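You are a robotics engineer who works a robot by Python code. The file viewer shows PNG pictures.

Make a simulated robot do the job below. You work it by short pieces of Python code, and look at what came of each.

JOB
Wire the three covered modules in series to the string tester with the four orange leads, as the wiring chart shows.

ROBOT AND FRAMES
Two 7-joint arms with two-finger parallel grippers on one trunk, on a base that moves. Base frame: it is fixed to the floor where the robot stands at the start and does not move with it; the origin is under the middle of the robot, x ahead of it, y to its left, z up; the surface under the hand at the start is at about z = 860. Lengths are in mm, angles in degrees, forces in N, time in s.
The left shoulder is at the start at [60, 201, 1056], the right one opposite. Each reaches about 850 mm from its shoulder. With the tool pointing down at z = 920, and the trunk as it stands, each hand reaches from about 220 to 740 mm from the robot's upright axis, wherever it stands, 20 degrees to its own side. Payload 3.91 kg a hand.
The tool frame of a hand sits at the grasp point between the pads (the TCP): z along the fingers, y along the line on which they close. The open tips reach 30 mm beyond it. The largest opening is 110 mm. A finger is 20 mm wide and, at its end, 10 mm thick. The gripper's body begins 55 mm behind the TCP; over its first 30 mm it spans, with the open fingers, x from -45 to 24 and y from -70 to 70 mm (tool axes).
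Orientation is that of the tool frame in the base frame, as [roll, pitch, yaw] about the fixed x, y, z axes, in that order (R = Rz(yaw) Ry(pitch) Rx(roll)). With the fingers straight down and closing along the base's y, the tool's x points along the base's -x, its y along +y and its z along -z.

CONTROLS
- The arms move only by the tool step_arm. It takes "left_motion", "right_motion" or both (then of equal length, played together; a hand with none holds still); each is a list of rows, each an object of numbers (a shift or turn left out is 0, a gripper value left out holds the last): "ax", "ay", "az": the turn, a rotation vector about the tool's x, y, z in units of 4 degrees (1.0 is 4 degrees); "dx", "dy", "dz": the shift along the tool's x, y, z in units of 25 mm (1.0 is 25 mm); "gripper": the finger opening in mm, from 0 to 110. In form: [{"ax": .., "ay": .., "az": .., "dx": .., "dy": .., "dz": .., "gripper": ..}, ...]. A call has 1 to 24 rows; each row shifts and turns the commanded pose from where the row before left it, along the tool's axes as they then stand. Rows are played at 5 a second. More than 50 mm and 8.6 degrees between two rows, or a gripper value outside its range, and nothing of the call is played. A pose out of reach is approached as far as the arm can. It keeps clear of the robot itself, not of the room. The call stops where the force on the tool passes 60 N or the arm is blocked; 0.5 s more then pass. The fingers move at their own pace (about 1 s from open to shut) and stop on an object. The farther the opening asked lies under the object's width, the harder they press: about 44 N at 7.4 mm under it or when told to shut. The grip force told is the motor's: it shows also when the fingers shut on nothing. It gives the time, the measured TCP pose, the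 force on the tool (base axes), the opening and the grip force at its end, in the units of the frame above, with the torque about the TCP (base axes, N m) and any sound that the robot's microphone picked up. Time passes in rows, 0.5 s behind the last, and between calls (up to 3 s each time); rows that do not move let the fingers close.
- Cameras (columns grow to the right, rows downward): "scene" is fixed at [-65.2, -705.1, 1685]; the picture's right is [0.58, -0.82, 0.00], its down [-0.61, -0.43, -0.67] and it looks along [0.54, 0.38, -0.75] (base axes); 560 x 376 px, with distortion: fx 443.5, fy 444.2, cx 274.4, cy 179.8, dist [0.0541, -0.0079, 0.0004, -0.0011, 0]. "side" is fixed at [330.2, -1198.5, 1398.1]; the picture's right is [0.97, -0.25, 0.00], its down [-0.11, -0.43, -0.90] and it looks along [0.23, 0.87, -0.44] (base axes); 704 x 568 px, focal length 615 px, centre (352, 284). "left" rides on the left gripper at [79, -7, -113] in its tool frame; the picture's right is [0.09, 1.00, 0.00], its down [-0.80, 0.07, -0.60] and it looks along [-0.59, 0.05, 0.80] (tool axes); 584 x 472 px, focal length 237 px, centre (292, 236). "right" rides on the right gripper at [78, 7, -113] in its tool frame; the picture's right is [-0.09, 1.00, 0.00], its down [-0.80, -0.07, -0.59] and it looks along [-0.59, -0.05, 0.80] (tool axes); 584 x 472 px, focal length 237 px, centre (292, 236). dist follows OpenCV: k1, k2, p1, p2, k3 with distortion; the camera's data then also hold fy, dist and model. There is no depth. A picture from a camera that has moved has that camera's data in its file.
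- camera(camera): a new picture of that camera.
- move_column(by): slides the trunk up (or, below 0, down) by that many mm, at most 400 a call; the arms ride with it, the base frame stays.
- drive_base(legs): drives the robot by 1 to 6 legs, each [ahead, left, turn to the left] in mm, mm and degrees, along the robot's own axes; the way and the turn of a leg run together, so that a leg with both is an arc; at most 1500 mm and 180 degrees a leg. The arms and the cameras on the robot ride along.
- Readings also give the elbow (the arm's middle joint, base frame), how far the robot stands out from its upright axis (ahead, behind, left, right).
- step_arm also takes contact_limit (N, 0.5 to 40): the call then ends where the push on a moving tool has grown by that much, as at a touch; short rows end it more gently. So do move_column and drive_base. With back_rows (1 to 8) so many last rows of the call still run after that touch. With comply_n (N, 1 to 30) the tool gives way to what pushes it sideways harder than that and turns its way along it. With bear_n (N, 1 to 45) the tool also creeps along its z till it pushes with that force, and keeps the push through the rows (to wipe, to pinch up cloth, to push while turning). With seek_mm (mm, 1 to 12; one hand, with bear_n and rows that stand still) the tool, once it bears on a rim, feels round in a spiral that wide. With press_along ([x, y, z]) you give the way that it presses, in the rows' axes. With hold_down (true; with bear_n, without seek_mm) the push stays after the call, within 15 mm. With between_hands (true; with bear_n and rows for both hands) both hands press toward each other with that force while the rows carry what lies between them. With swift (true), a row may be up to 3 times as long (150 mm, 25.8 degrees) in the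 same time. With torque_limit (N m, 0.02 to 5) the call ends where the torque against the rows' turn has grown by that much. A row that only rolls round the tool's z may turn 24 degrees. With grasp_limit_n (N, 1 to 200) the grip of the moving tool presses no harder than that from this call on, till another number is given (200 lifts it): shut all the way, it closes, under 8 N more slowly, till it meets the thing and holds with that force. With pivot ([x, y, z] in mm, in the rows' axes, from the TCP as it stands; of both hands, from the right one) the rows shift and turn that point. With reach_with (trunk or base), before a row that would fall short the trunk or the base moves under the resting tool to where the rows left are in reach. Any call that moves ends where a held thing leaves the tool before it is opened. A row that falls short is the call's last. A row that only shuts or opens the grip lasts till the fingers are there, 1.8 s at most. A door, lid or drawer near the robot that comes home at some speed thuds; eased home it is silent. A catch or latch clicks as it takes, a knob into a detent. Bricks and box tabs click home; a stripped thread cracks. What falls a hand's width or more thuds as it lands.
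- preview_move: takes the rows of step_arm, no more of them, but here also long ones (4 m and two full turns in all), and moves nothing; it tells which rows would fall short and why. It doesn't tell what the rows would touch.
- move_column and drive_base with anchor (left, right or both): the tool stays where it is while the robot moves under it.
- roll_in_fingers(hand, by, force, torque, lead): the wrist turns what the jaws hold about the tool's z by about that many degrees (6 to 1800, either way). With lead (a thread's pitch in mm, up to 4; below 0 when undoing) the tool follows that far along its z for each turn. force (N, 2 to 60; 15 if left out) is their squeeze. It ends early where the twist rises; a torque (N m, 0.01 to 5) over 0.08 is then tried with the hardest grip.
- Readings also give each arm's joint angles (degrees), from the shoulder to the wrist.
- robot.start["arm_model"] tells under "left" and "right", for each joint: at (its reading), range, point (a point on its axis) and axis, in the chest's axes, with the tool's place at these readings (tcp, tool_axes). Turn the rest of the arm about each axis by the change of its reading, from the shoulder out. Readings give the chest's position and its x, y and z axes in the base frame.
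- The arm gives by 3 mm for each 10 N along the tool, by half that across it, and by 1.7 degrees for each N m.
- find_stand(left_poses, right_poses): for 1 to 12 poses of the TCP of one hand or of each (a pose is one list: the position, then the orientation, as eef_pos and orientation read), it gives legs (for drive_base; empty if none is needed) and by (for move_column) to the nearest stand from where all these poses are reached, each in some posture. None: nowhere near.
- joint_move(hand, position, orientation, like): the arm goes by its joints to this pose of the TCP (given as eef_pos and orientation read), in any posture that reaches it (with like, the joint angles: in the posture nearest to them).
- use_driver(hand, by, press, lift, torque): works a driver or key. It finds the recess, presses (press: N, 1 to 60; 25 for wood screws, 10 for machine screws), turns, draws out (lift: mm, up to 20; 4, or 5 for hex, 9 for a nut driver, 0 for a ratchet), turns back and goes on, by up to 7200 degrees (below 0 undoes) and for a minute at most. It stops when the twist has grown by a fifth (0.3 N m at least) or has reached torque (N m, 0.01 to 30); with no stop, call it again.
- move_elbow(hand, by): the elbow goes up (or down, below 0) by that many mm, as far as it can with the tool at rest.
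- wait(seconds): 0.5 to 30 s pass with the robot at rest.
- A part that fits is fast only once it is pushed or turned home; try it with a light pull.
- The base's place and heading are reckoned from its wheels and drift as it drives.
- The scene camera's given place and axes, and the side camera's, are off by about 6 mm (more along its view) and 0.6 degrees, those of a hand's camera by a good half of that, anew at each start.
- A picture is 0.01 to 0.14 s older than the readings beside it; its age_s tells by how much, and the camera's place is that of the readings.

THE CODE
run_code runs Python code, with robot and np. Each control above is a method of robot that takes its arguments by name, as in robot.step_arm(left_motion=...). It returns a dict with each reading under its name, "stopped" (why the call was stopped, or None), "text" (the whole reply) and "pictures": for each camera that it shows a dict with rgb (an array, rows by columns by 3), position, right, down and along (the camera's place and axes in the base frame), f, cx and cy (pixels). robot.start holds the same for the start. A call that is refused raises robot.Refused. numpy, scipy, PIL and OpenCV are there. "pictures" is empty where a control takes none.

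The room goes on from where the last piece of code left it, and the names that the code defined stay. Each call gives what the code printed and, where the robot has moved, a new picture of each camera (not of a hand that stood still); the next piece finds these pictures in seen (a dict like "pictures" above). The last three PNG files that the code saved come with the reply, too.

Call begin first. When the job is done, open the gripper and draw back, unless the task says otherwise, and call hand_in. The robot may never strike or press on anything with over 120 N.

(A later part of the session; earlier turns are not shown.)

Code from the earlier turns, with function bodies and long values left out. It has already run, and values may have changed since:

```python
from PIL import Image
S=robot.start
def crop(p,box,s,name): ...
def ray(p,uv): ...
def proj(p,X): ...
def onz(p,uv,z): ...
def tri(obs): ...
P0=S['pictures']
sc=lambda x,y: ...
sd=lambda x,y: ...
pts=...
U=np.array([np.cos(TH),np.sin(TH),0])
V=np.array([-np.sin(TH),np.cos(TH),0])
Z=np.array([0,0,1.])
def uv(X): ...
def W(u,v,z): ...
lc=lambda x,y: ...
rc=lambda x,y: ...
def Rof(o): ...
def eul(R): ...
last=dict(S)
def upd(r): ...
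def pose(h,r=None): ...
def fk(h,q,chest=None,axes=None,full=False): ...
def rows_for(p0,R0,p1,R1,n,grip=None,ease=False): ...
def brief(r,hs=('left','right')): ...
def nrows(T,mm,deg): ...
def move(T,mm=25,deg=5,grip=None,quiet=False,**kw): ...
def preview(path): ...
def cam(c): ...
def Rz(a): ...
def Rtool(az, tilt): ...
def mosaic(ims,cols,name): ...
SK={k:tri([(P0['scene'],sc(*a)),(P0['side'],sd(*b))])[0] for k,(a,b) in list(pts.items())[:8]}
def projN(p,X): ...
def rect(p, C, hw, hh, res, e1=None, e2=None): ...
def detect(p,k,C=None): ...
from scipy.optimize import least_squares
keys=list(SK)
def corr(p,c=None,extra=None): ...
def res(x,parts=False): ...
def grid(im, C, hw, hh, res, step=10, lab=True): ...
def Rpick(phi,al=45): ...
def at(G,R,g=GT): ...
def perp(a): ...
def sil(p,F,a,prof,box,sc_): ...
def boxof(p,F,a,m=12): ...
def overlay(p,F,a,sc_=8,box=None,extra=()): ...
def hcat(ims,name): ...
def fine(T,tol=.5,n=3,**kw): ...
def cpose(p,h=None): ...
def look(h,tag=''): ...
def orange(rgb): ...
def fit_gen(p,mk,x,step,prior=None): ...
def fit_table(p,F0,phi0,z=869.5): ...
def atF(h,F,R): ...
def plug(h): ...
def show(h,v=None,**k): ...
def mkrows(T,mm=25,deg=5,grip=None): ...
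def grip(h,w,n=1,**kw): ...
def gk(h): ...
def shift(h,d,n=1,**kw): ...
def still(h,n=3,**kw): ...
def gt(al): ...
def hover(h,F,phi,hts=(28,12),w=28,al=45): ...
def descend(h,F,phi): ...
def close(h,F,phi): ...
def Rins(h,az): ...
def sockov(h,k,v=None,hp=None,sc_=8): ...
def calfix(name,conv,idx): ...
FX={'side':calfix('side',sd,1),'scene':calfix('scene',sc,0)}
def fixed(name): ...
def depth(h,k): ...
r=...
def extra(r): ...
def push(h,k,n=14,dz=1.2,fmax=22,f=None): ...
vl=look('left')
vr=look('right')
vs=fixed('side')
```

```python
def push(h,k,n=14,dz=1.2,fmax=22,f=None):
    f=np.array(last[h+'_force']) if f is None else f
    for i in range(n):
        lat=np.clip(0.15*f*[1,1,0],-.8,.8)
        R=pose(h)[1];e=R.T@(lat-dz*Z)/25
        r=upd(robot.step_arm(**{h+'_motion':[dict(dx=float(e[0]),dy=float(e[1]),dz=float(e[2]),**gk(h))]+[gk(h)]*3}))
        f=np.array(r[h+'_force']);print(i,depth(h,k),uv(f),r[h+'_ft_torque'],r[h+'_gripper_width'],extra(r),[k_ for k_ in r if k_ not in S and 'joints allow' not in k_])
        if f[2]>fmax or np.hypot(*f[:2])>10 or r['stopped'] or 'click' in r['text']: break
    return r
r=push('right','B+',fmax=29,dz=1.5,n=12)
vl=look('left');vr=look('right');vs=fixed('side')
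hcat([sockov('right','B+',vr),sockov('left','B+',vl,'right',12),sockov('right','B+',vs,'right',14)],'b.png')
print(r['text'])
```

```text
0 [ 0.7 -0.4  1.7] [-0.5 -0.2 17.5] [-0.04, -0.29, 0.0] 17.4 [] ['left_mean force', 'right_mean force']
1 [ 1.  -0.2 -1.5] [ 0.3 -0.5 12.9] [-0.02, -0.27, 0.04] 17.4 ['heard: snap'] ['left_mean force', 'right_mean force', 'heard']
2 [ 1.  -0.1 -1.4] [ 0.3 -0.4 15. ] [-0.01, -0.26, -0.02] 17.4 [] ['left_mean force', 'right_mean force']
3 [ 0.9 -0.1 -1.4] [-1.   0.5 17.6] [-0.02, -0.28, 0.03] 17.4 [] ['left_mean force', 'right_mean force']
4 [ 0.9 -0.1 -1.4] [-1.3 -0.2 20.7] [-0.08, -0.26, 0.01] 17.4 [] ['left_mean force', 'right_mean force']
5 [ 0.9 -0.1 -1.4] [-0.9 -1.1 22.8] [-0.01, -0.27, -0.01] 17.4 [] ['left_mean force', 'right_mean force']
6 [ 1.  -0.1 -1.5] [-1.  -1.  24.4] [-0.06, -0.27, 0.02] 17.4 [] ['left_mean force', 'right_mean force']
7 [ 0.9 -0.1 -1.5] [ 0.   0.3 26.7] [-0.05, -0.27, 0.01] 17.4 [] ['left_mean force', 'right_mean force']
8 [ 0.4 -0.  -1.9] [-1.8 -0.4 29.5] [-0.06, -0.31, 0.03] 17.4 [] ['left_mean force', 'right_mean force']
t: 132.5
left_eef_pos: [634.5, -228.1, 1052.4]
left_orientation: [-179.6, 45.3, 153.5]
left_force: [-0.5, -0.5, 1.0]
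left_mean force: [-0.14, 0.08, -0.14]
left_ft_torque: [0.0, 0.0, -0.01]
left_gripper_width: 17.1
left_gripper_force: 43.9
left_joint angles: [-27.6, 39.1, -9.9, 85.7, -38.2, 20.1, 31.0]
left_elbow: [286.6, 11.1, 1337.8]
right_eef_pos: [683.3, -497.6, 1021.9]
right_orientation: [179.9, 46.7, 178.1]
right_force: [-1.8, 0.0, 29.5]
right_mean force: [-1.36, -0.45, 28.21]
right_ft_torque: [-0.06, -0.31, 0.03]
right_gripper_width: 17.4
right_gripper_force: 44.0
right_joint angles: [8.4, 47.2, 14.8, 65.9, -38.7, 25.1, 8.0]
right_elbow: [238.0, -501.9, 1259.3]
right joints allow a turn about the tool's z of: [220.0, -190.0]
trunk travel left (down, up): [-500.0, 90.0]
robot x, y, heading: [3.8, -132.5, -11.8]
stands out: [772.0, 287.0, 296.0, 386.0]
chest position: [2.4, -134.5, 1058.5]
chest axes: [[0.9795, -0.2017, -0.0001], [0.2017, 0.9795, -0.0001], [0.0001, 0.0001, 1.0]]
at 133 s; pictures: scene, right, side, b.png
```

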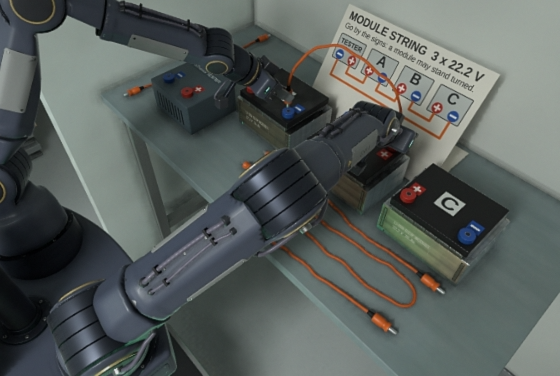

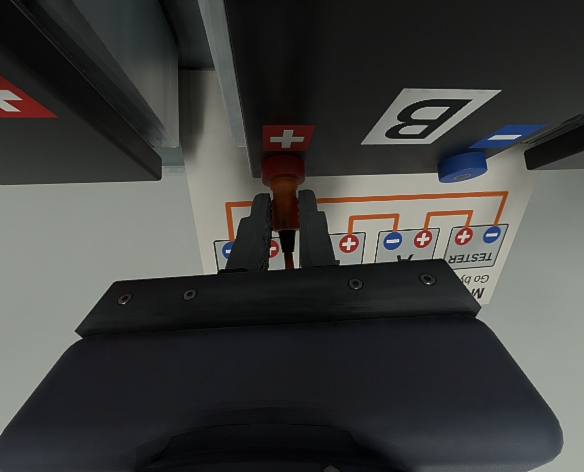

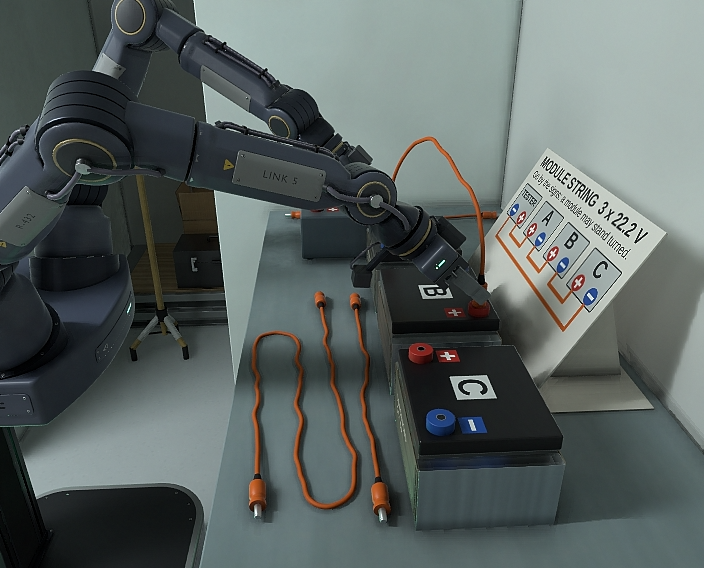

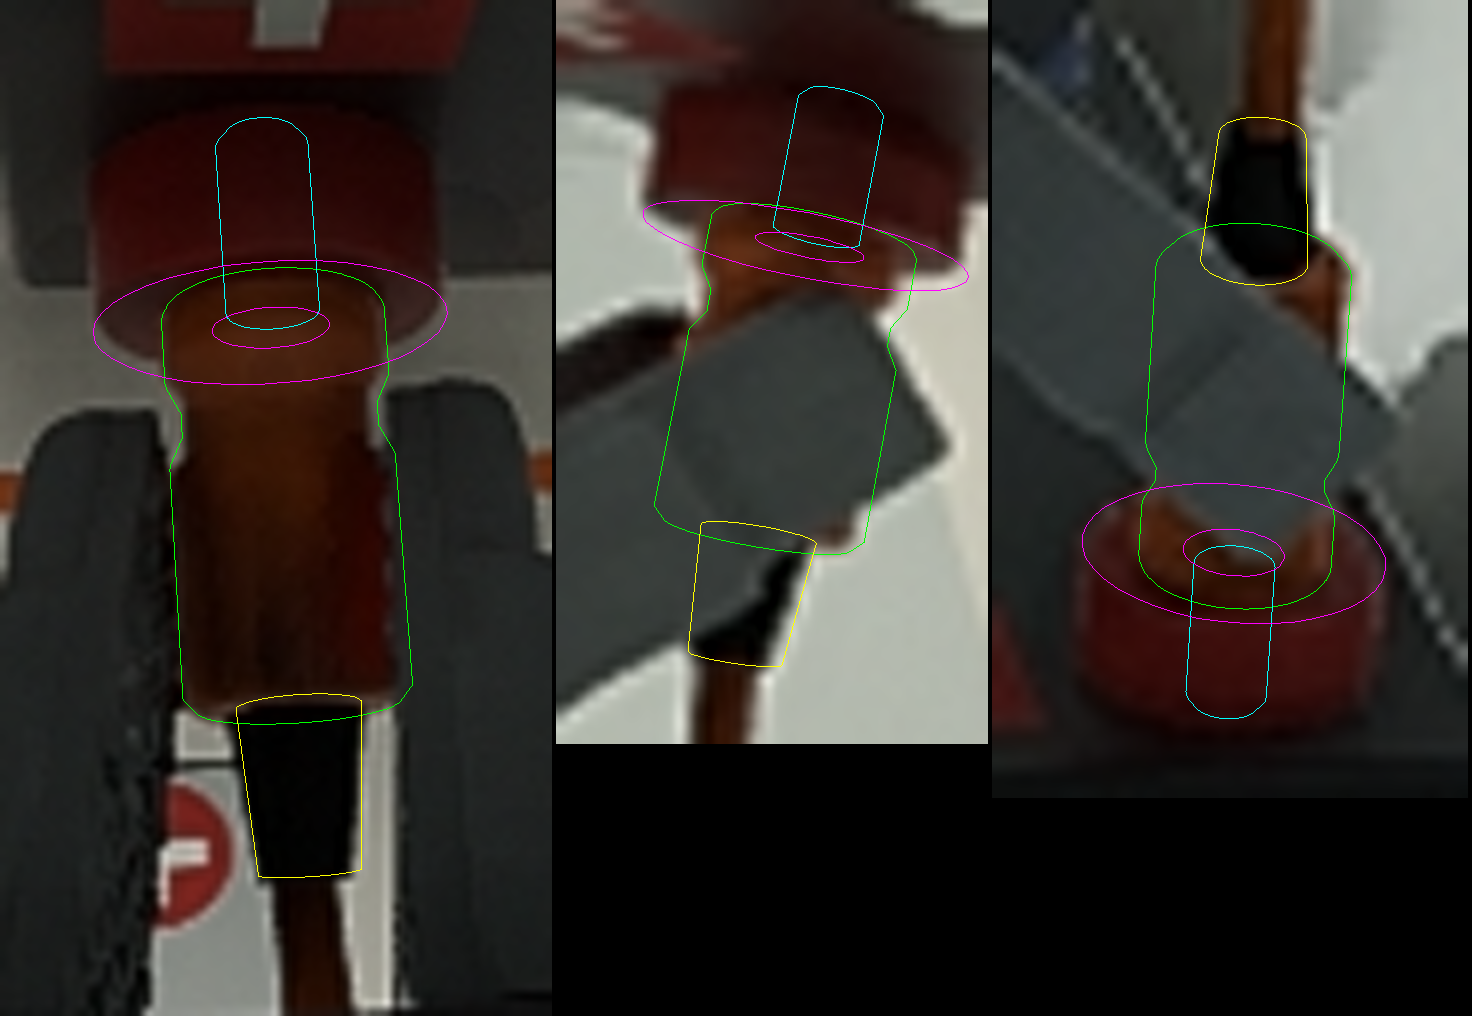

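```python
def mf(r,h): return np.array(r.get(h+'_mean force',r[h+'_force']),float)
def stepf(h,d):
    R=pose(h)[1];e=R.T@np.array(d)/25
    r=upd(robot.step_arm(**{h+'_motion':[dict(dx=float(e[0]),dy=float(e[1]),dz=float(e[2]),**gk(h))]+[gk(h)]*3}));return r,mf(r,h)
def servo(h,k,fz,n=14,tol=.8):
    f=mf(still(h,3),h)
    for i in range(n):
        if abs(f[2]-fz)<tol and np.hypot(*f[:2])<1.5: break
        d=np.clip(0.15*f*[1,1,0],-.8,.8)+np.clip(.35*(f[2]-fz),-3,3)*Z
        r,f=stepf(h,d);print('  ',depth(h,k),uv(f),r[h+'_ft_torque'],r.get('heard',''))
        if depth(h,k)[2]>3: print('came up');break
    return f
servo('right','B+',-4);servo('right','B+',0)
r=grip('right',34,3);brief(r,['right'])
vl=look('left');vr=look('right');vs=fixed('side')
hcat([sockov('right','B+',vr),sockov('left','B+',vl,'right',12),sockov('right','B+',vs,'right',14)],'b.png')
```

```text
[ 0.5  0.  -1.8] [ 0.2  0.3 23.9] [-0.06, -0.32, 0.0] 
   [ 0.6  0.1 -1.9] [ 1.5  0.8 19. ] [-0.09, -0.37, 0.02] 
   [ 0.5 -0.1 -2. ] [ 0.4  0.3 14.8] [-0.05, -0.29, -0.02] 
   [ 2.1  0.6 -2.1] [ 2.   0.7 11.6] [-0.06, -0.34, 0.01] 
   [ 2.1  0.7 -2.1] [1.4 0.6 6.8] [-0.01, -0.28, 0.0] 
   [ 2.2  0.5 -2.1] [1.9 1.  2.6] [-0.07, -0.24, 0.0] 
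   [ 2.5 -0.  -2.2] [ 3.2  1.5 -1.1] [-0.03, -0.2, 0.0] 
   [ 2.5 -0.  -2.2] [ 1.   1.  -4.7] [0.01, -0.04, 0.01] 
   [ 2.5 -0.1 -2.2] [-0.6  1.9 -2.6] [0.11, 0.02, 0.01] 
   [ 2.5 -0.  -2.2] [0.3 1.7 1.7] [0.04, -0.05, 0.03] 
   [ 2.5 -0.  -2.2] [0.9 1.8 2.5] [0.06, -0.09, 0.06] 
   [ 2.5 -0.  -2.2] [1.  2.1 0.7] [0.06, -0.09, 0.03] 
   [ 2.6 -0.  -2.2] [0.8 1.6 0.2] [0.04, -0.06, 0.02] 
   [ 2.6 -0.1 -2.2] [-1.3  0.7 -2.3] [0.02, 0.08, 0.02] 
   [ 2.5  0.  -2.1] [-0.  -1.4 -0.2] [-0.04, 0.04, -0.06] 
t=149 stopped=None
 r uv=[ 771.5 -347.1 1022.9] F=[-0.4 -0.2  0.2] T=[0.0, -0.01, 0.03] w=34.3 g=0 q=[8, 47, 15, 65, -38, 28, 7] elb=[336, -442, 1263] right joints allow a turn about the tool's z of: [220.0, -190.0]
at 149 s; pictures: scene, right, side, b.png
```

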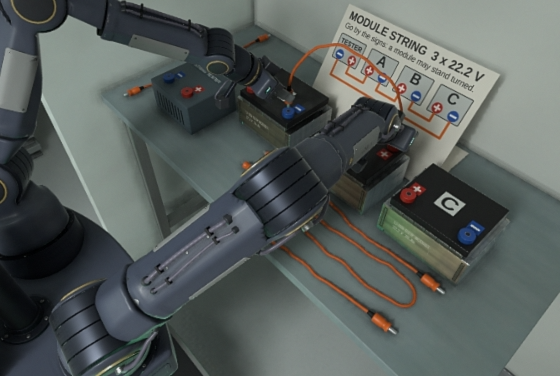

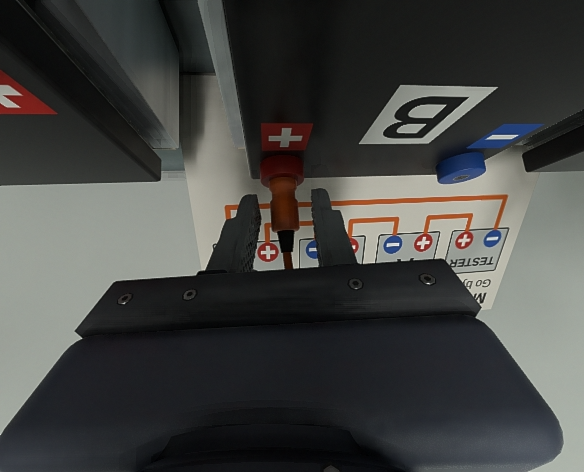

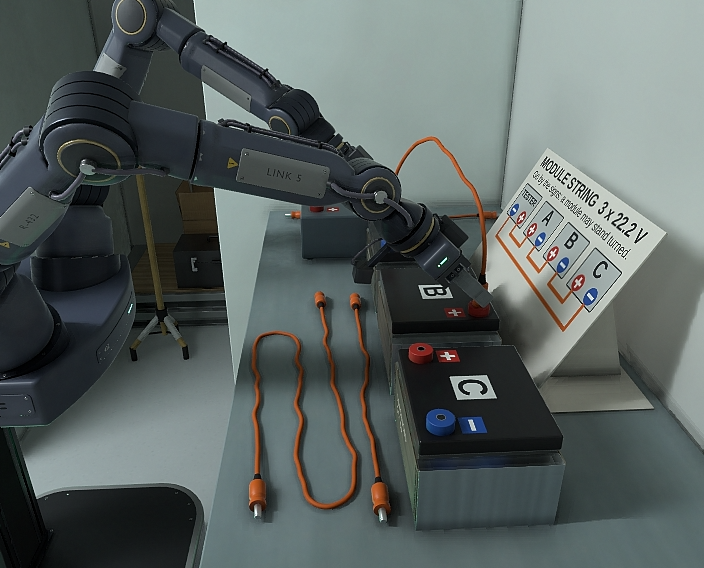

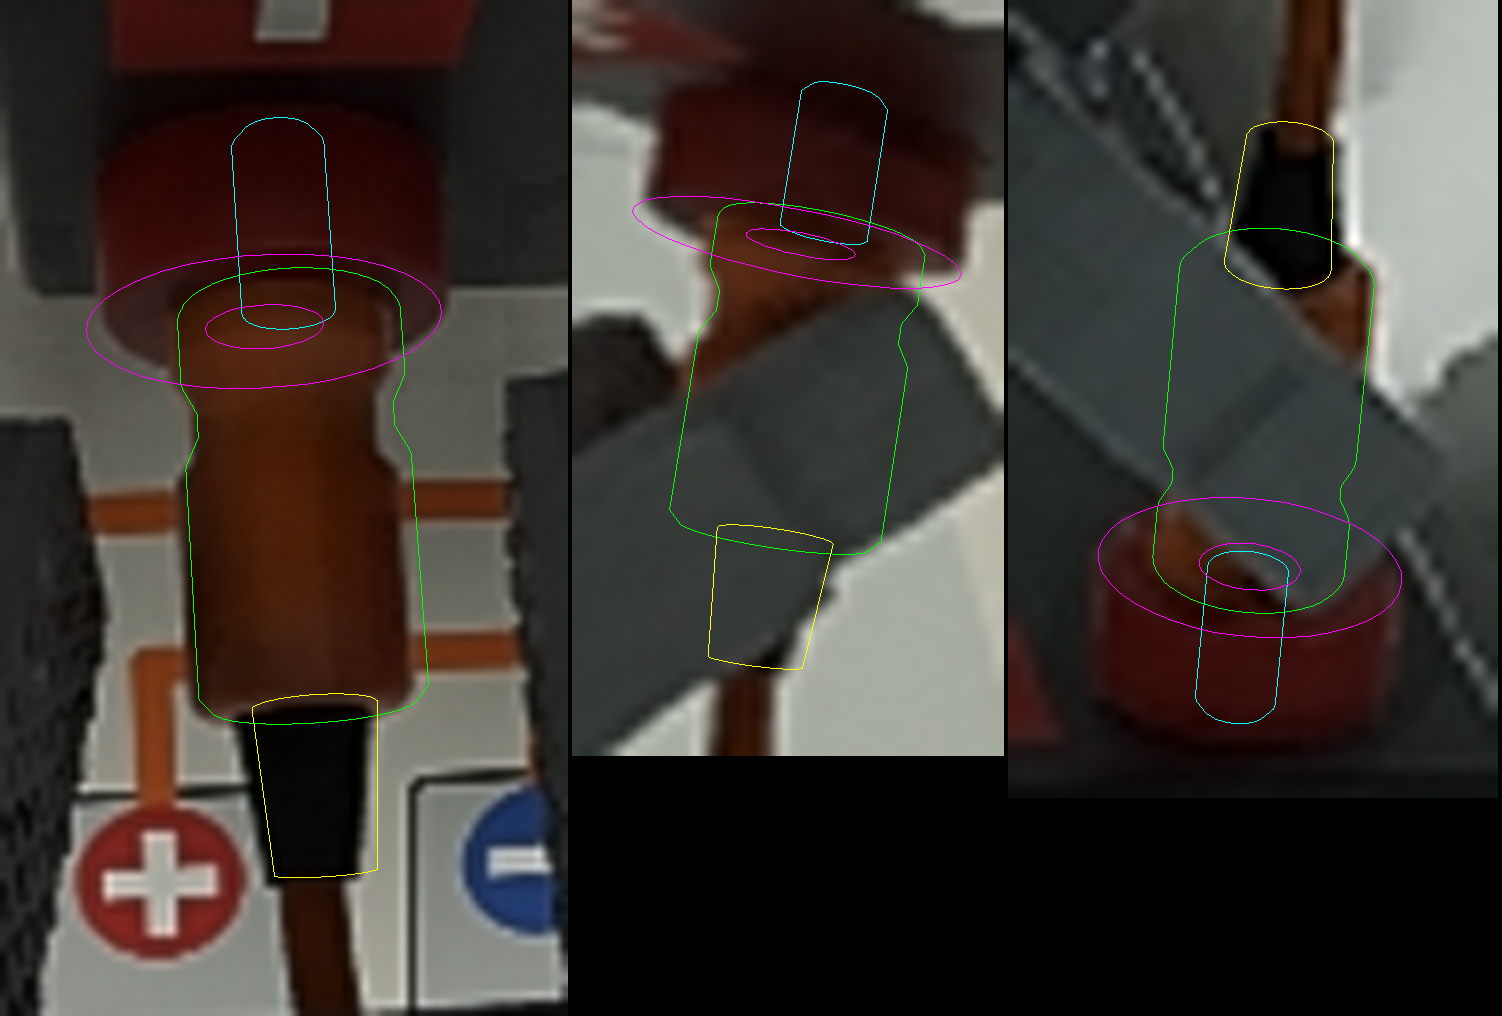

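```python
p,R=pose('right')
move({'right':(p-55*R[:,2],R)},mm=10,quiet=True,contact_limit=6)
move({'right':(W(640,-350,1090),R)},mm=20,quiet=True)
move({'right':(W(620,-250,1050),Rtool(60,38))},mm=20,grip={'right':60})
vl=look('left');d=detect(vl,'A-');F,a=plug('left');e=d['X']-(F+15*a);print('hole-tip',uv(e))
shift('left',e*[1,1,0]+0.5*U-7*Z,n=3)
vl=look('left');vr=look('right');vs=fixed('side')
hcat([sockov('left','A-',vl),sockov('right','A-',vr,'left',12),sockov('right','A-',vs,'left',14)],'b.png')
```

```text
t=156 stopped=None
 r uv=[ 620.5 -250.2 1049.1] F=[ 0.5 -0.4 -0.1] T=[0.01, -0.01, 0.02] w=59.9 g=0 q=[25, 40, 46, 82, -22, 48, -43] elb=[286, -509, 1269] right joints allow a turn about the tool's z of: [250.0, -150.0]
  err r [ 0.5 -0.2 -0.9] 0.2 deg
hole-tip [  0.8   0.6 -13. ]
at 156 s; pictures: scene, right, left, side, b.png
```

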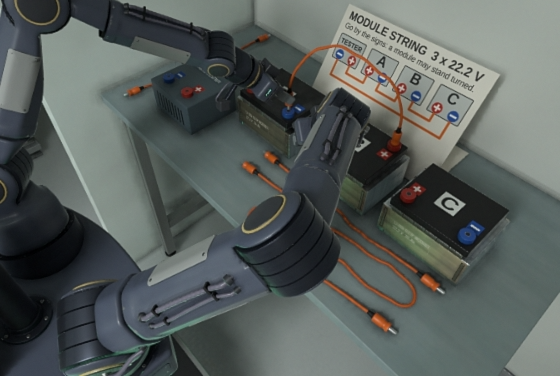

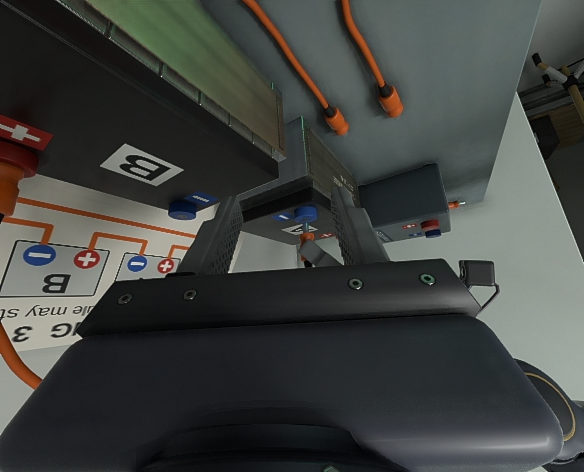

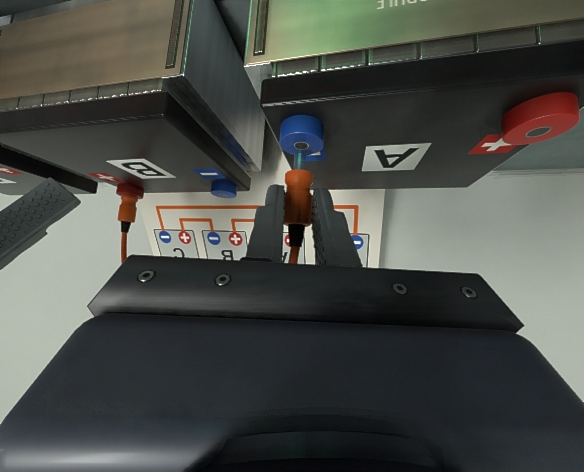

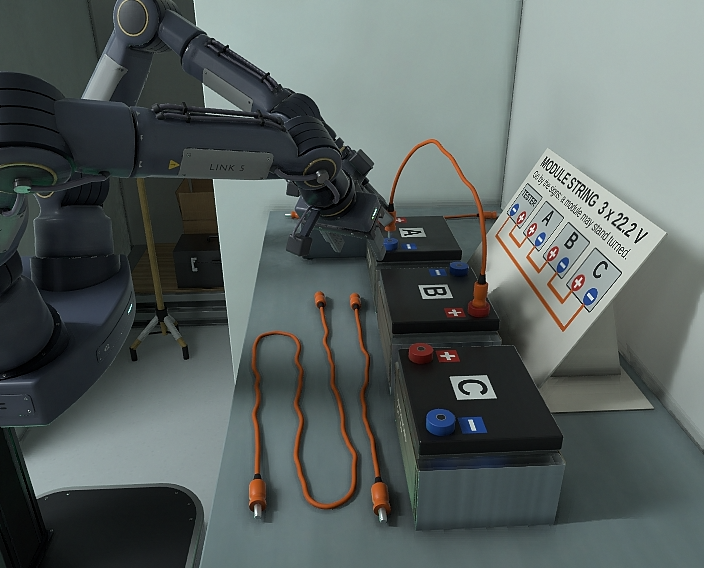

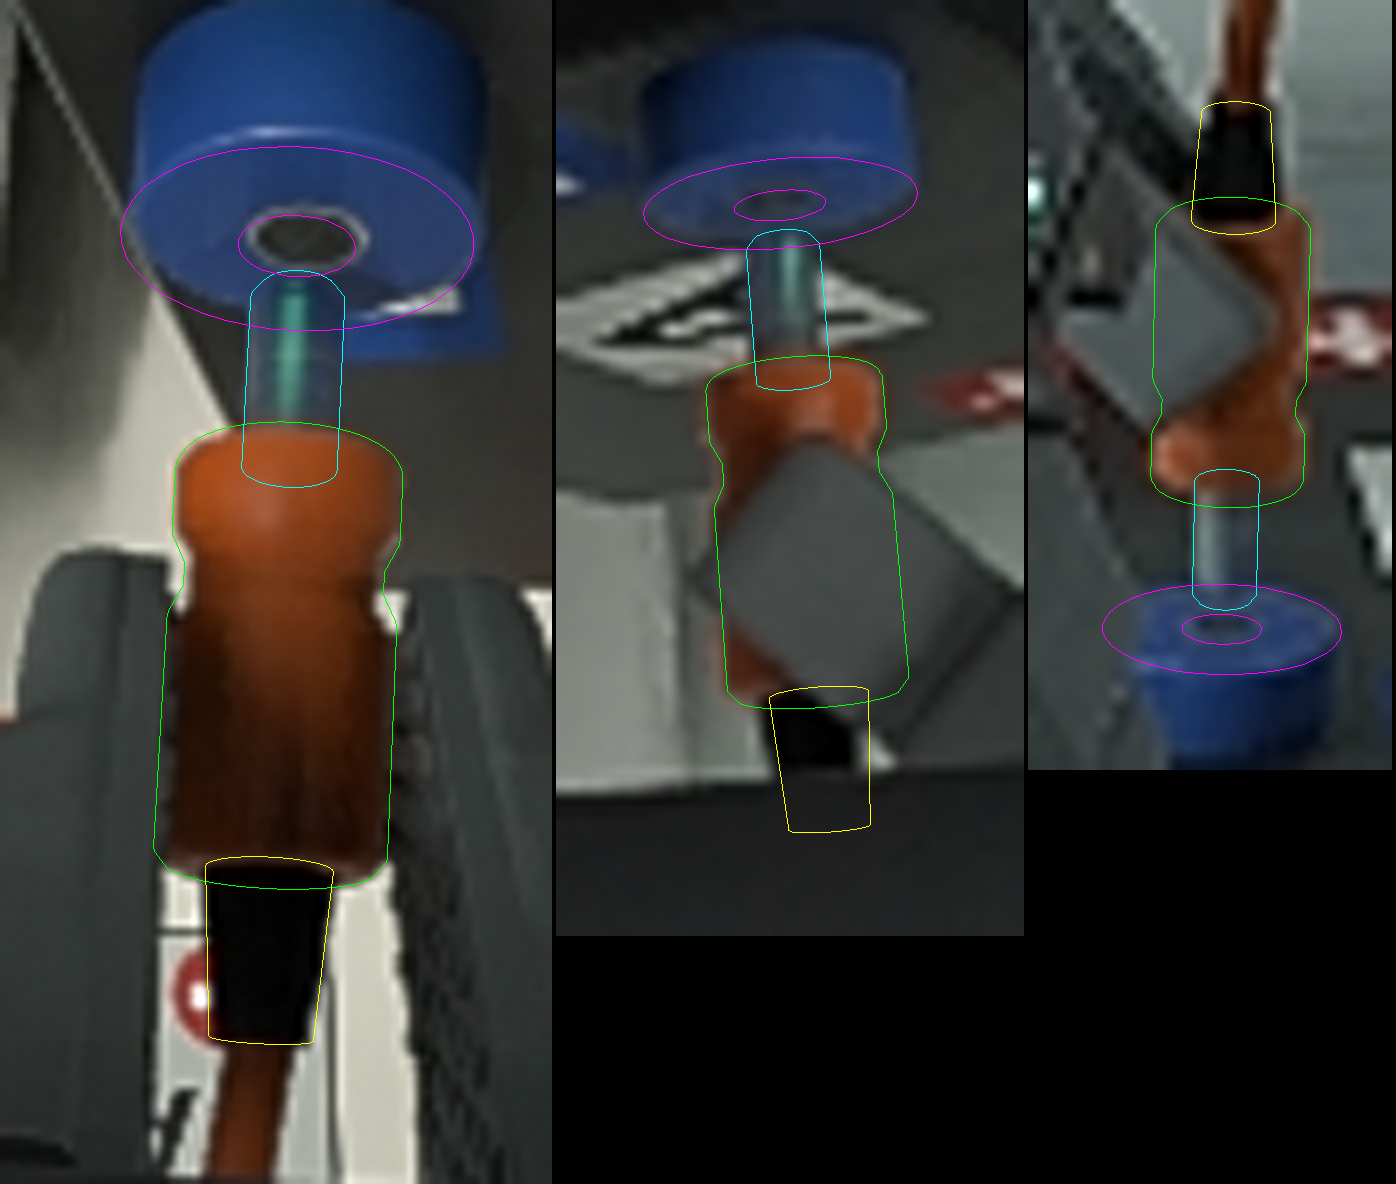

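```python
def insert(h,k,fmax=28):
    f=mf(still(h,3),h);snap=False;d0=depth(h,k)[2];trav=0
    for i in range(40):
        dz=1.5 if d0-trav>9 else 2.0
        r,f=stepf(h,np.clip(0.15*f*[1,1,0],-.8,.8)*(np.hypot(*f[:2])>.8)-dz*Z);trav+=dz;D=depth(h,k)
        print(i,D,uv(f),r[h+'_ft_torque'],r[h+'_gripper_width'],r.get('heard',''))
        if 'snap' in str(r.get('heard','')): snap=True
        if snap and f[2]>18: return True
        if r['stopped'] or np.hypot(*f[:2])>9 or f[2]>fmax or (D[2]>12 and f[2]>7): print('HALT');return snap
    return snap
def release(h,k,w=34):
    servo(h,k,-4,tol=1.2);servo(h,k,0,n=6,tol=1.2);r=grip(h,w,3);brief(r,[h])
shift('left',0.6*V)
ok=insert('left','A-')
if ok: release('left','A-')
vl=look('left');vr=look('right');vs=fixed('side')
hcat([sockov('left','A-',vl),sockov('right','A-',vr,'left',12),sockov('right','A-',vs,'left',14)],'b.png')
```

```text
0 [ 0.8  0.1 19.4] [ 0.4  0.2 -0.5] [0.02, 0.02, 0.01] 17.1 
1 [ 1.1  0.6 17.3] [ 0.1  0.3 -0.1] [0.02, 0.02, -0.02] 17.1 
2 [ 0.8  1.6 16.2] [-0.  -0.2 -0.4] [0.01, 0.02, -0.03] 17.1 
3 [-0.  -0.4 14.2] [ 0.1  0.3 -0.4] [-0.01, 0.03, 0.02] 17.1 
4 [ 1.3  0.8 13.8] [ 0.1  0.1 -0.6] [0.03, 0.04, -0.01] 17.1 
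5 [-0.5  0.2 11.6] [-0.3 -0.9  0.5] [-0.03, 0.04, -0.01] 17.1 
6 [ 0.9  0.2 10. ] [ 0.4 -1.2  2.5] [-0.11, -0.03, -0.01] 17.1 
7 [1.1 0.3 9.5] [-0.8 -0.7  3.8] [-0.04, -0.04, -0.02] 17.1 
8 [-0.2  0.7 10.1] [-1.2 -0.   5.5] [-0.03, 0.01, -0.01] 17.1 
9 [0.3 2.2 6. ] [-1.1 -0.3  4.2] [-0.03, 0.0, -0.01] 17.1 
10 [-0.3 -0.1  5.4] [-1.5  0.3  6.6] [-0.03, -0.03, -0.02] 17.1 
11 [-0.4 -0.2  5. ] [-0.7 -0.   7.4] [-0.09, -0.12, -0.01] 17.1 
12 [0.4 0.3 4.5] [-1.  -0.2 10.8] [-0.09, -0.2, 0.01] 17.1 
13 [0.4 0.3 4.1] [-0.4  0.1 12.8] [-0.1, -0.21, 0.02] 17.1 
14 [-0.5  0.3  3.2] [-2.2  1.2 16.1] [-0.04, -0.18, 0.01] 17.1 
15 [-0.6  0.3  2.8] [-0.8  0.6 18.1] [-0.13, -0.27, 0.03] 17.1 
16 [-0.5 -0.4 -0.5] [ 0.9  0.1 14.3] [-0.14, -0.31, -0.02] 17.1 snap
17 [-0.5 -0.3 -0.4] [-1.3  0.2 17.9] [-0.13, -0.27, 0.02] 17.1 
18 [-0.6 -0.3 -0.5] [-0.5  1.6 21.3] [-0.09, -0.25, 0.01] 17.1 
   [-0.5 -0.4 -0.5] [-0.7 -0.  16.4] [-0.14, -0.19, 0.0] 
   [-0.6 -0.4 -0.5] [ 0.3 -0.5 10.7] [-0.19, -0.17, -0.05] 
   [-0.4 -0.4 -0.4] [ 0.4 -0.8  5.5] [-0.16, -0.15, 0.0] 
   [-0.2  0.7 -1.6] [ 1.5 -1.6  0.4] [-0.16, -0.13, -0.07] 
   [-0.2  0.8 -1.5] [ 1.  -2.2 -2.8] [-0.13, -0.03, -0.05] 
   [-0.1  0.7 -1.5] [ 2.6 -2.  -4.5] [-0.14, -0.03, -0.03] 
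   [-0.1  0.7 -1.5] [ 0.8  0.1 -5.1] [-0.04, 0.05, 0.0] 
   [-0.1  0.7 -1.5] [-0.3  2.1 -0.9] [0.09, 0.01, 0.03] 
   [-0.1  0.6 -1.5] [-0.8  0.8  2. ] [0.0, 0.0, 0.05] 
   [-0.2  0.7 -1.5] [ 0.4 -1.1  2.5] [0.0, -0.06, -0.02] 
   [-0.2  0.6 -1.5] [ 1.5 -2.5 -0.1] [-0.08, -0.11, -0.03] 
   [-0.1  0.7 -1.4] [-0.4 -1.3 -2.2] [-0.01, 0.05, -0.04] 
   [-0.2  0.8 -1.6] [-0.2  0.8 -1.4] [0.07, 0.03, 0.04] 
t=189 stopped=None
 l uv=[ 671.1  -94.8 1023.4] F=[ 0.7 -0.8  0.6] T=[0.0, -0.02, -0.02] w=34.1 g=0 q=[-29, 42, -14, 87, -39, 16, 34] elb=[285, 57, 1337] left joints allow a turn about the tool's z of: [230.0, -220.0]
at 189 s; pictures: scene, left, side, b.png
```

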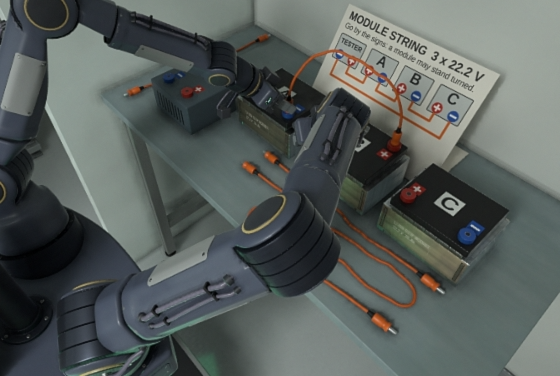

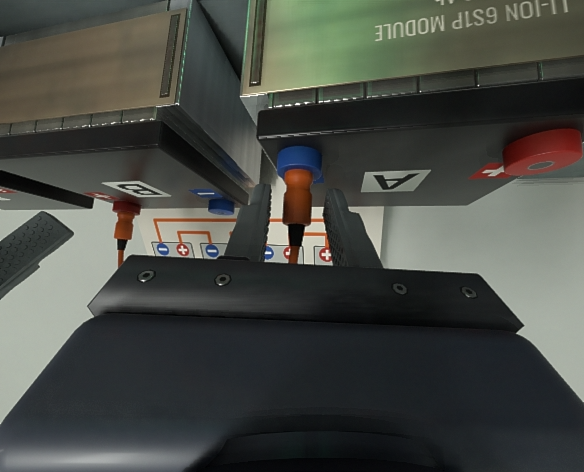

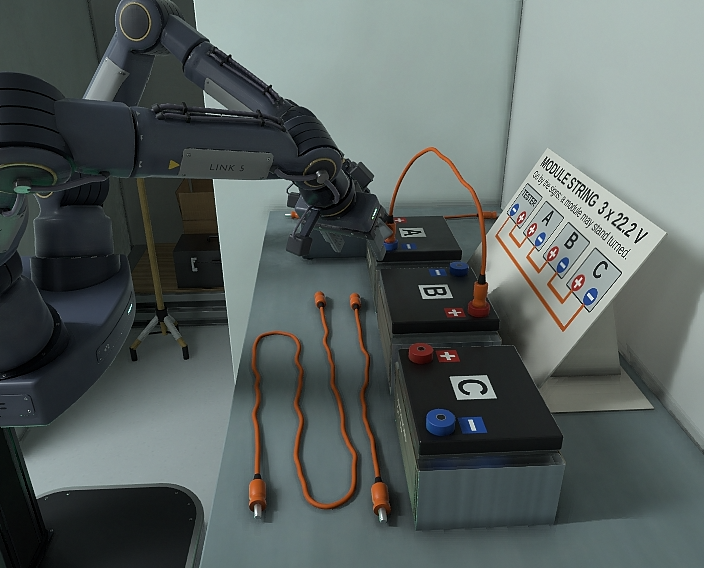

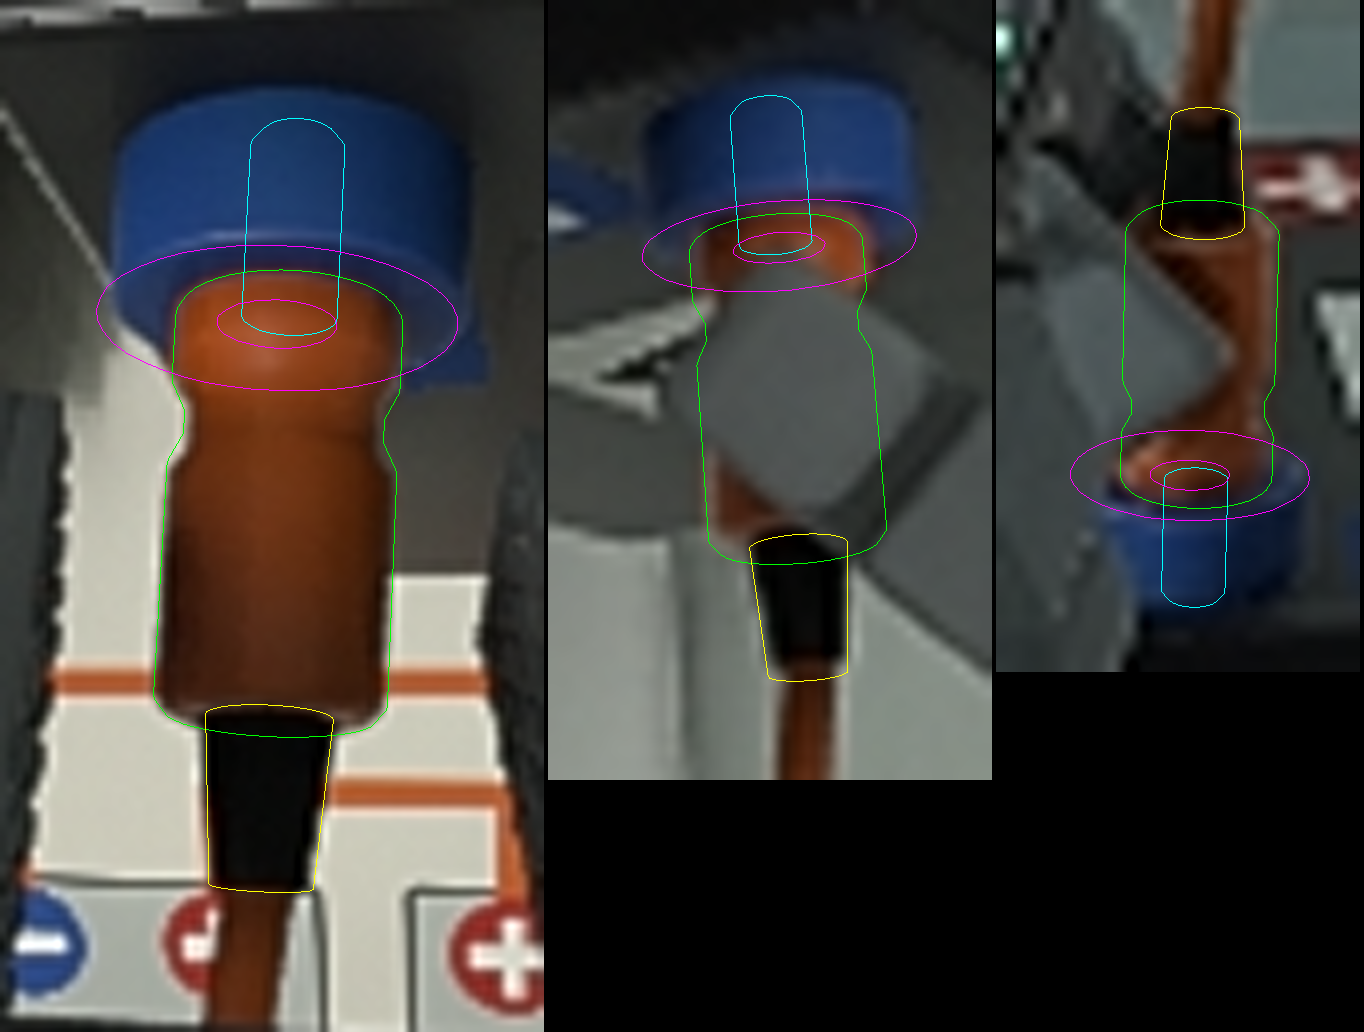

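```python
p,R=pose('left')
move({'left':(p-55*R[:,2],R)},mm=10,quiet=True,contact_limit=6)
move({'right':(W(520,-450,1080),Rtool(70,0))},mm=25,deg=5)
move({'left':(W(560,-70,1060),Rtool(-60,10))},mm=25,deg=5)
move({'left':(W(560,-95,990),Rtool(-90,-15))},mm=25,deg=5,grip={'left':70})
vl=look('left');vr=look('right')
C=W(580,-150,864);im,X=rect(vl,C,260,160,.4);Image.fromarray(grid(im,C,260,160,.4,20)).save('a.png')
C=W(580,-380,864);im,X=rect(vr,C,300,160,.4);Image.fromarray(grid(im,C,300,160,.4,20)).save('b.png')
vs=fixed('side')
print('C corner',uv(onz(vs,sd(510,1040),860)),'top',uv(onz(vs,sd(516,884),955)))
```

```text
t=195 stopped=None
 r uv=[ 520.8 -449.2 1080. ] F=[0.1 0.1 0.6] T=[0.01, 0.02, -0.02] w=59.9 g=0 q=[31, 25, 38, 80, -35, 84, -60] elb=[209, -504, 1320] right joints allow a turn about the tool's z of: [240.0, -120.0]
  err r [0.8 0.8 0. ] 0.2 deg
t=198 stopped=None
 l uv=[ 559.1  -68.4 1059.7] F=[ 0.4  0.2 -0.1] T=[-0.01, -0.03, 0.03] w=34.1 g=0 q=[-10, 36, 17, 78, -24, 69, -28] elb=[283, 134, 1325] left joints allow a turn about the tool's z of: [160.0, -250.0]
  err l [-0.9  1.6 -0.3] 0.1 deg
t=200 stopped=None
 l uv=[560.5 -96.5 989.4] F=[ 0.5 -0.2  1. ] T=[0.01, 0.01, 0.0] w=70.2 g=0 q=[-21, 52, 14, 69, -40, 83, -45] elb=[337, 54, 1284] left joints allow a turn about the tool's z of: [140.0, -270.0]
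  err l [ 0.5 -1.5 -0.6] 0.2 deg
C corner [ 664.4 -620.9  860. ] top [ 661.5 -631.   955. ]
at 200 s; pictures: scene, right, left, side, a.png, b.png
```

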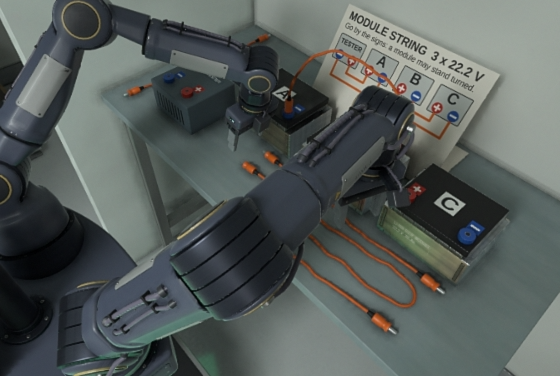

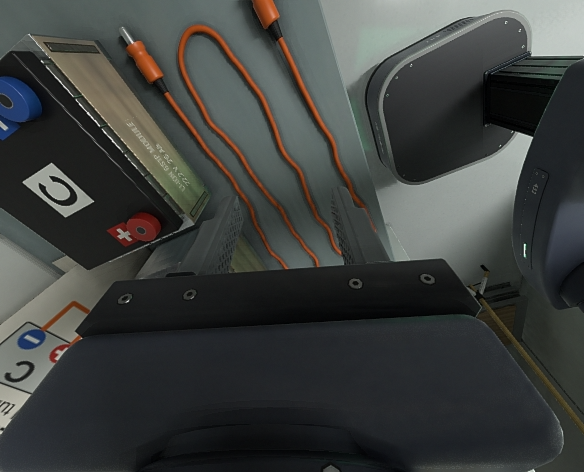

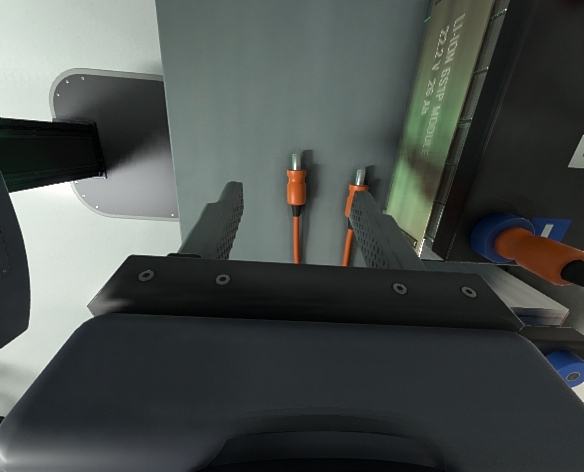

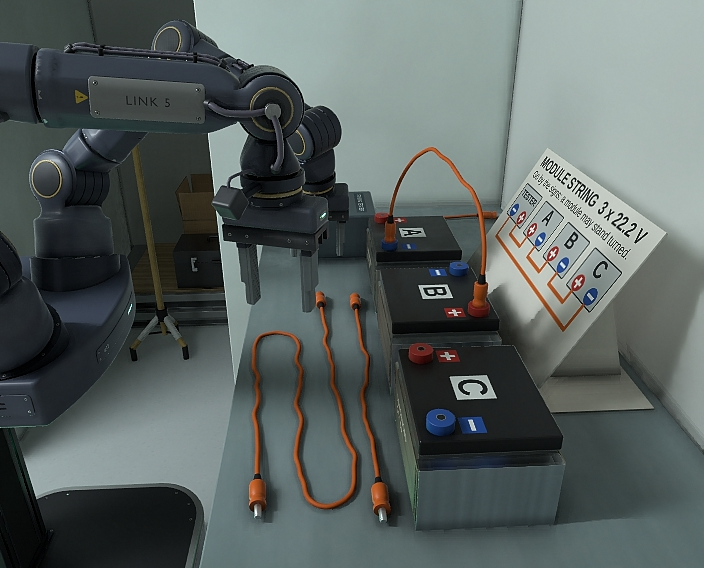

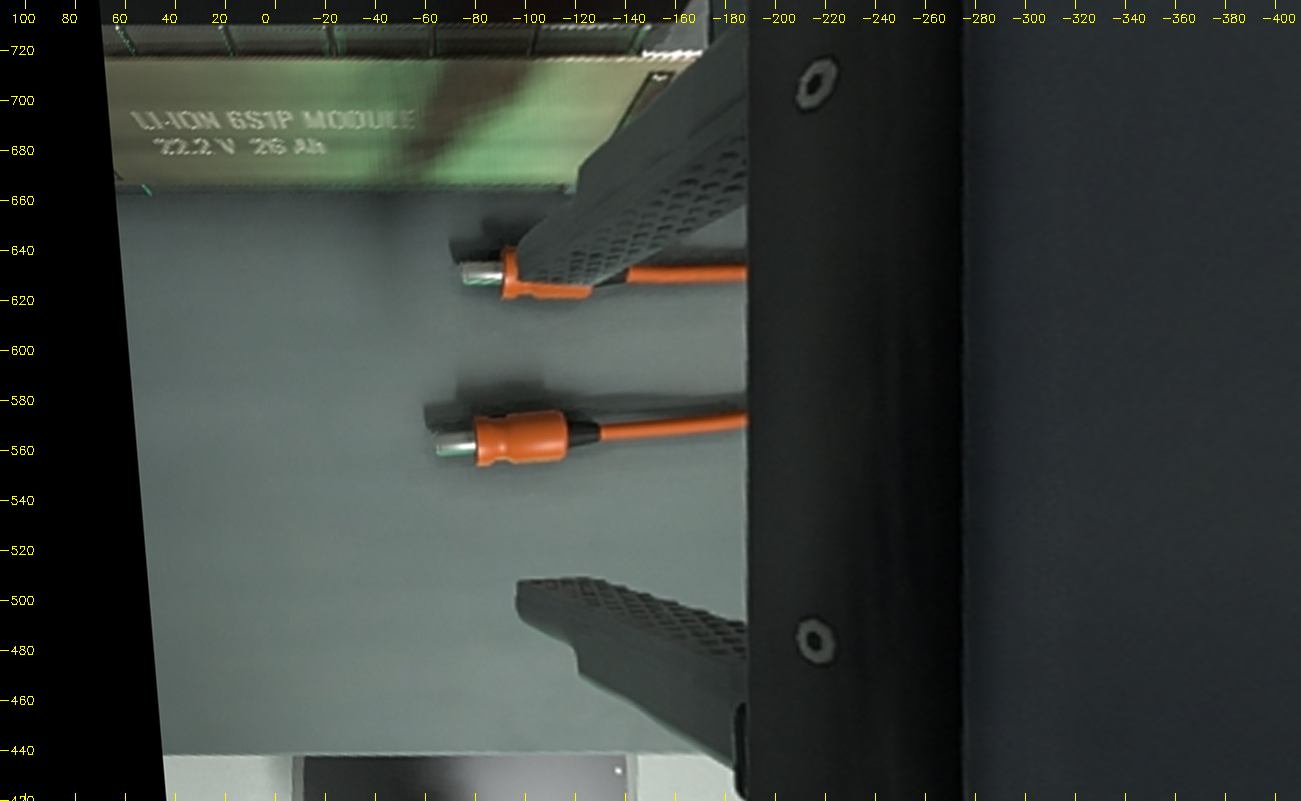

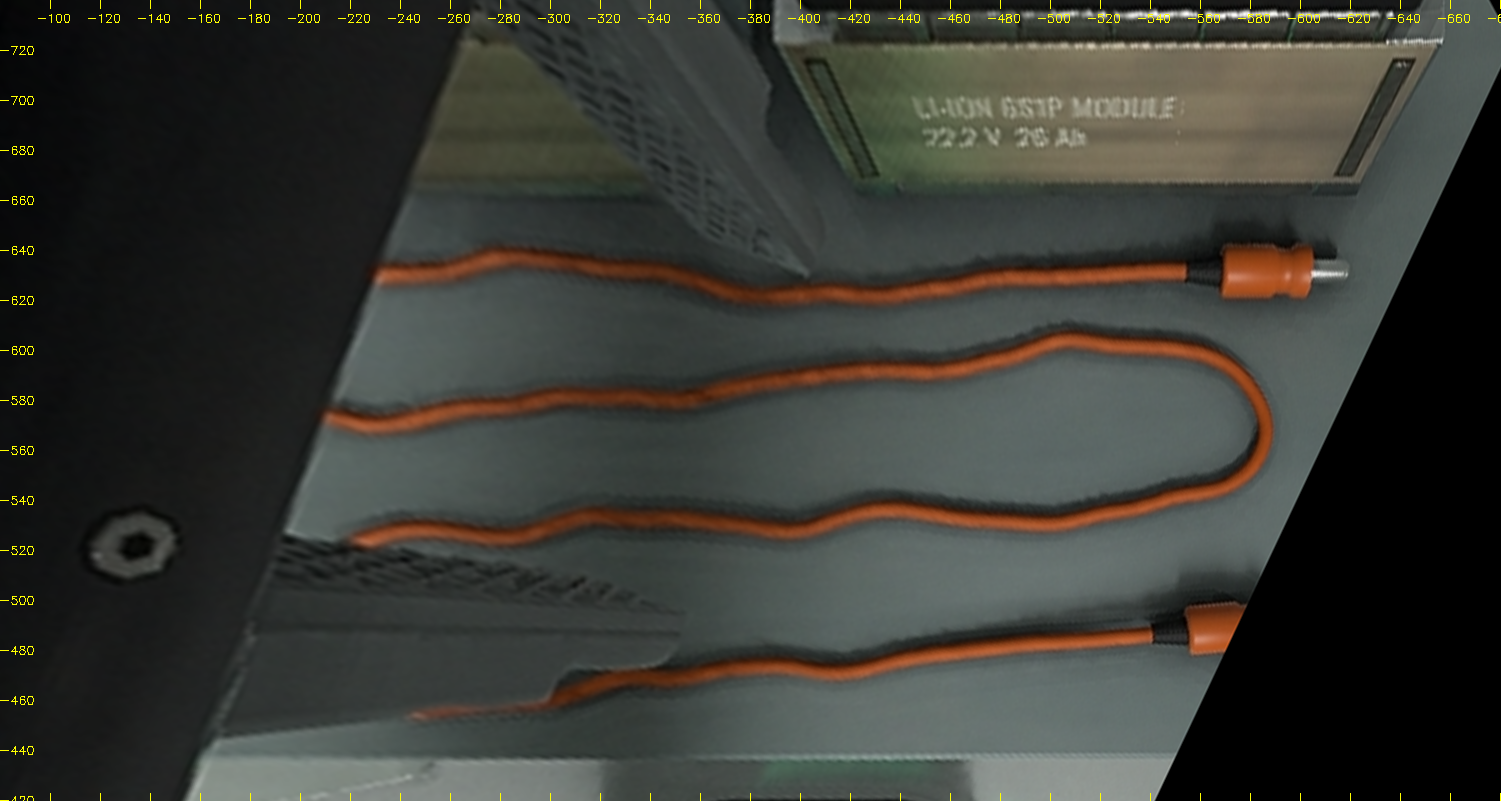

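```python
FL,phiL,i1=hover('left',W(563,-81,869.5),94,hts=(45,14),w=30,al=15)
FL,phiL,i2=descend('left',FL,phiL)
ims=[i1,i2]+close('left',FL,phiL)
hcat(ims,'a.png')
```

```text
hover 45 [564.3 -79.1  93.6]
 hover 14 [565.  -80.   93.2]
t=202 stopped=None
 l uv=[ 566.1 -101.8  907.9] F=[-0.9 -0.3  0.3] T=[0.02, 0.02, -0.01] w=30.1 g=0 q=[-20, 60, 11, 71, -42, 74, -39] elb=[365, 39, 1250] left joints allow a turn about the tool's z of: [140.0, -260.0]
 stop None F [ 0.8 -0.1  0.4]
[563.6 -80.3  94.3] G tool [-7.9 -0.2 20.9] want [-7.7  0.  21.4] a [0.966, -0.021, 0.259] corner [ 565.6 -103.9  860.1]
 grip 16.8 44.1 [-0.1  0.3 -0.9]
 F tool [15.4 -0.5 27. ] [15.4  0.9 27.8] [0.964, 0.024, 0.265]
 lift 16.8 44.3
 lift 16.8 44.1
at 209 s; pictures: scene, left, side
```

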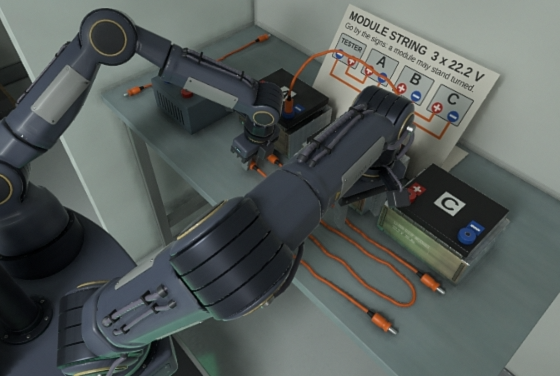

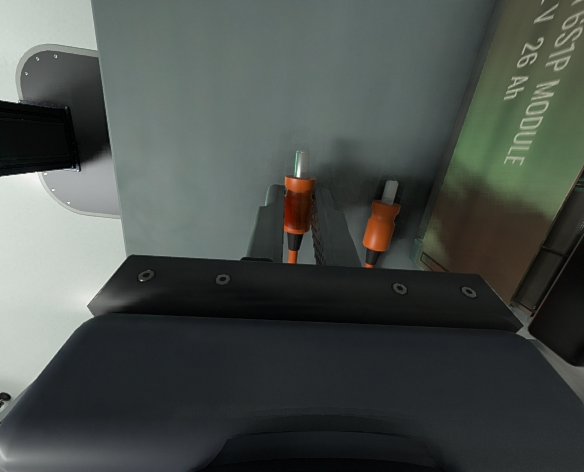

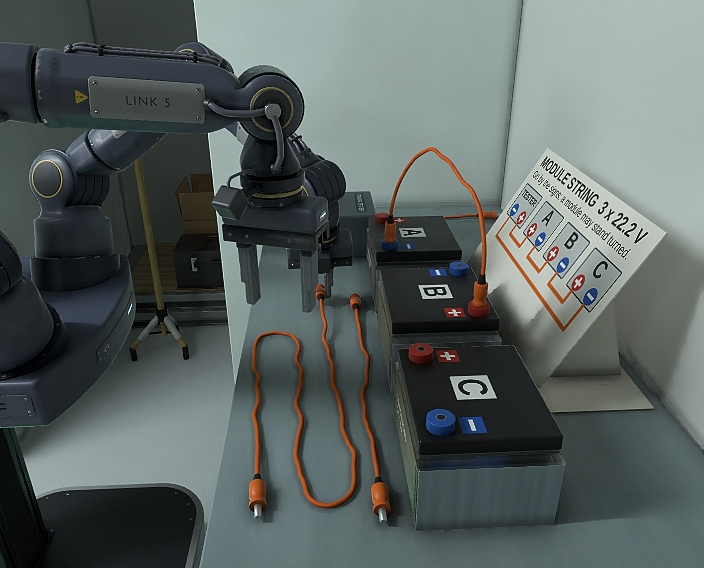

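```python
move({'left':atF('left',W(510,-20,882),Rpick(100,15))},mm=12,deg=3)
a1=cam('side')['rgb']
move({'left':atF('left',W(495,55,880),Rpick(97,15))},mm=12,deg=3)
vr=look('right');C=W(580,-380,864);im,X=rect(vr,C,300,160,.4);Image.fromarray(grid(im,C,300,160,.4,20)).save('b.png')
```

```text
t=210 stopped=None
 l uv=[511.3 -42.2 904. ] F=[ 0.3 -0.8 -0.7] T=[-0.05, 0.02, -0.02] w=16.8 g=44 q=[-15, 50, 10, 89, -42, 67, -31] elb=[337, 83, 1284] left joints allow a turn about the tool's z of: [150.0, -280.0]
  err l [-1.6 -0.4 -0.5] 0.4 deg
t=212 stopped=None
 l uv=[498.2  33.4 902.9] F=[ 0.3  0.5 -0.3] T=[-0.03, 0.03, 0.01] w=16.8 g=44 q=[-8, 42, 8, 98, -45, 62, -38] elb=[313, 127, 1302] left joints allow a turn about the tool's z of: [140.0, -290.0]
  err l [1.4 0.3 0.4] 0.4 deg
at 212 s; pictures: scene, left, side, b.png
```

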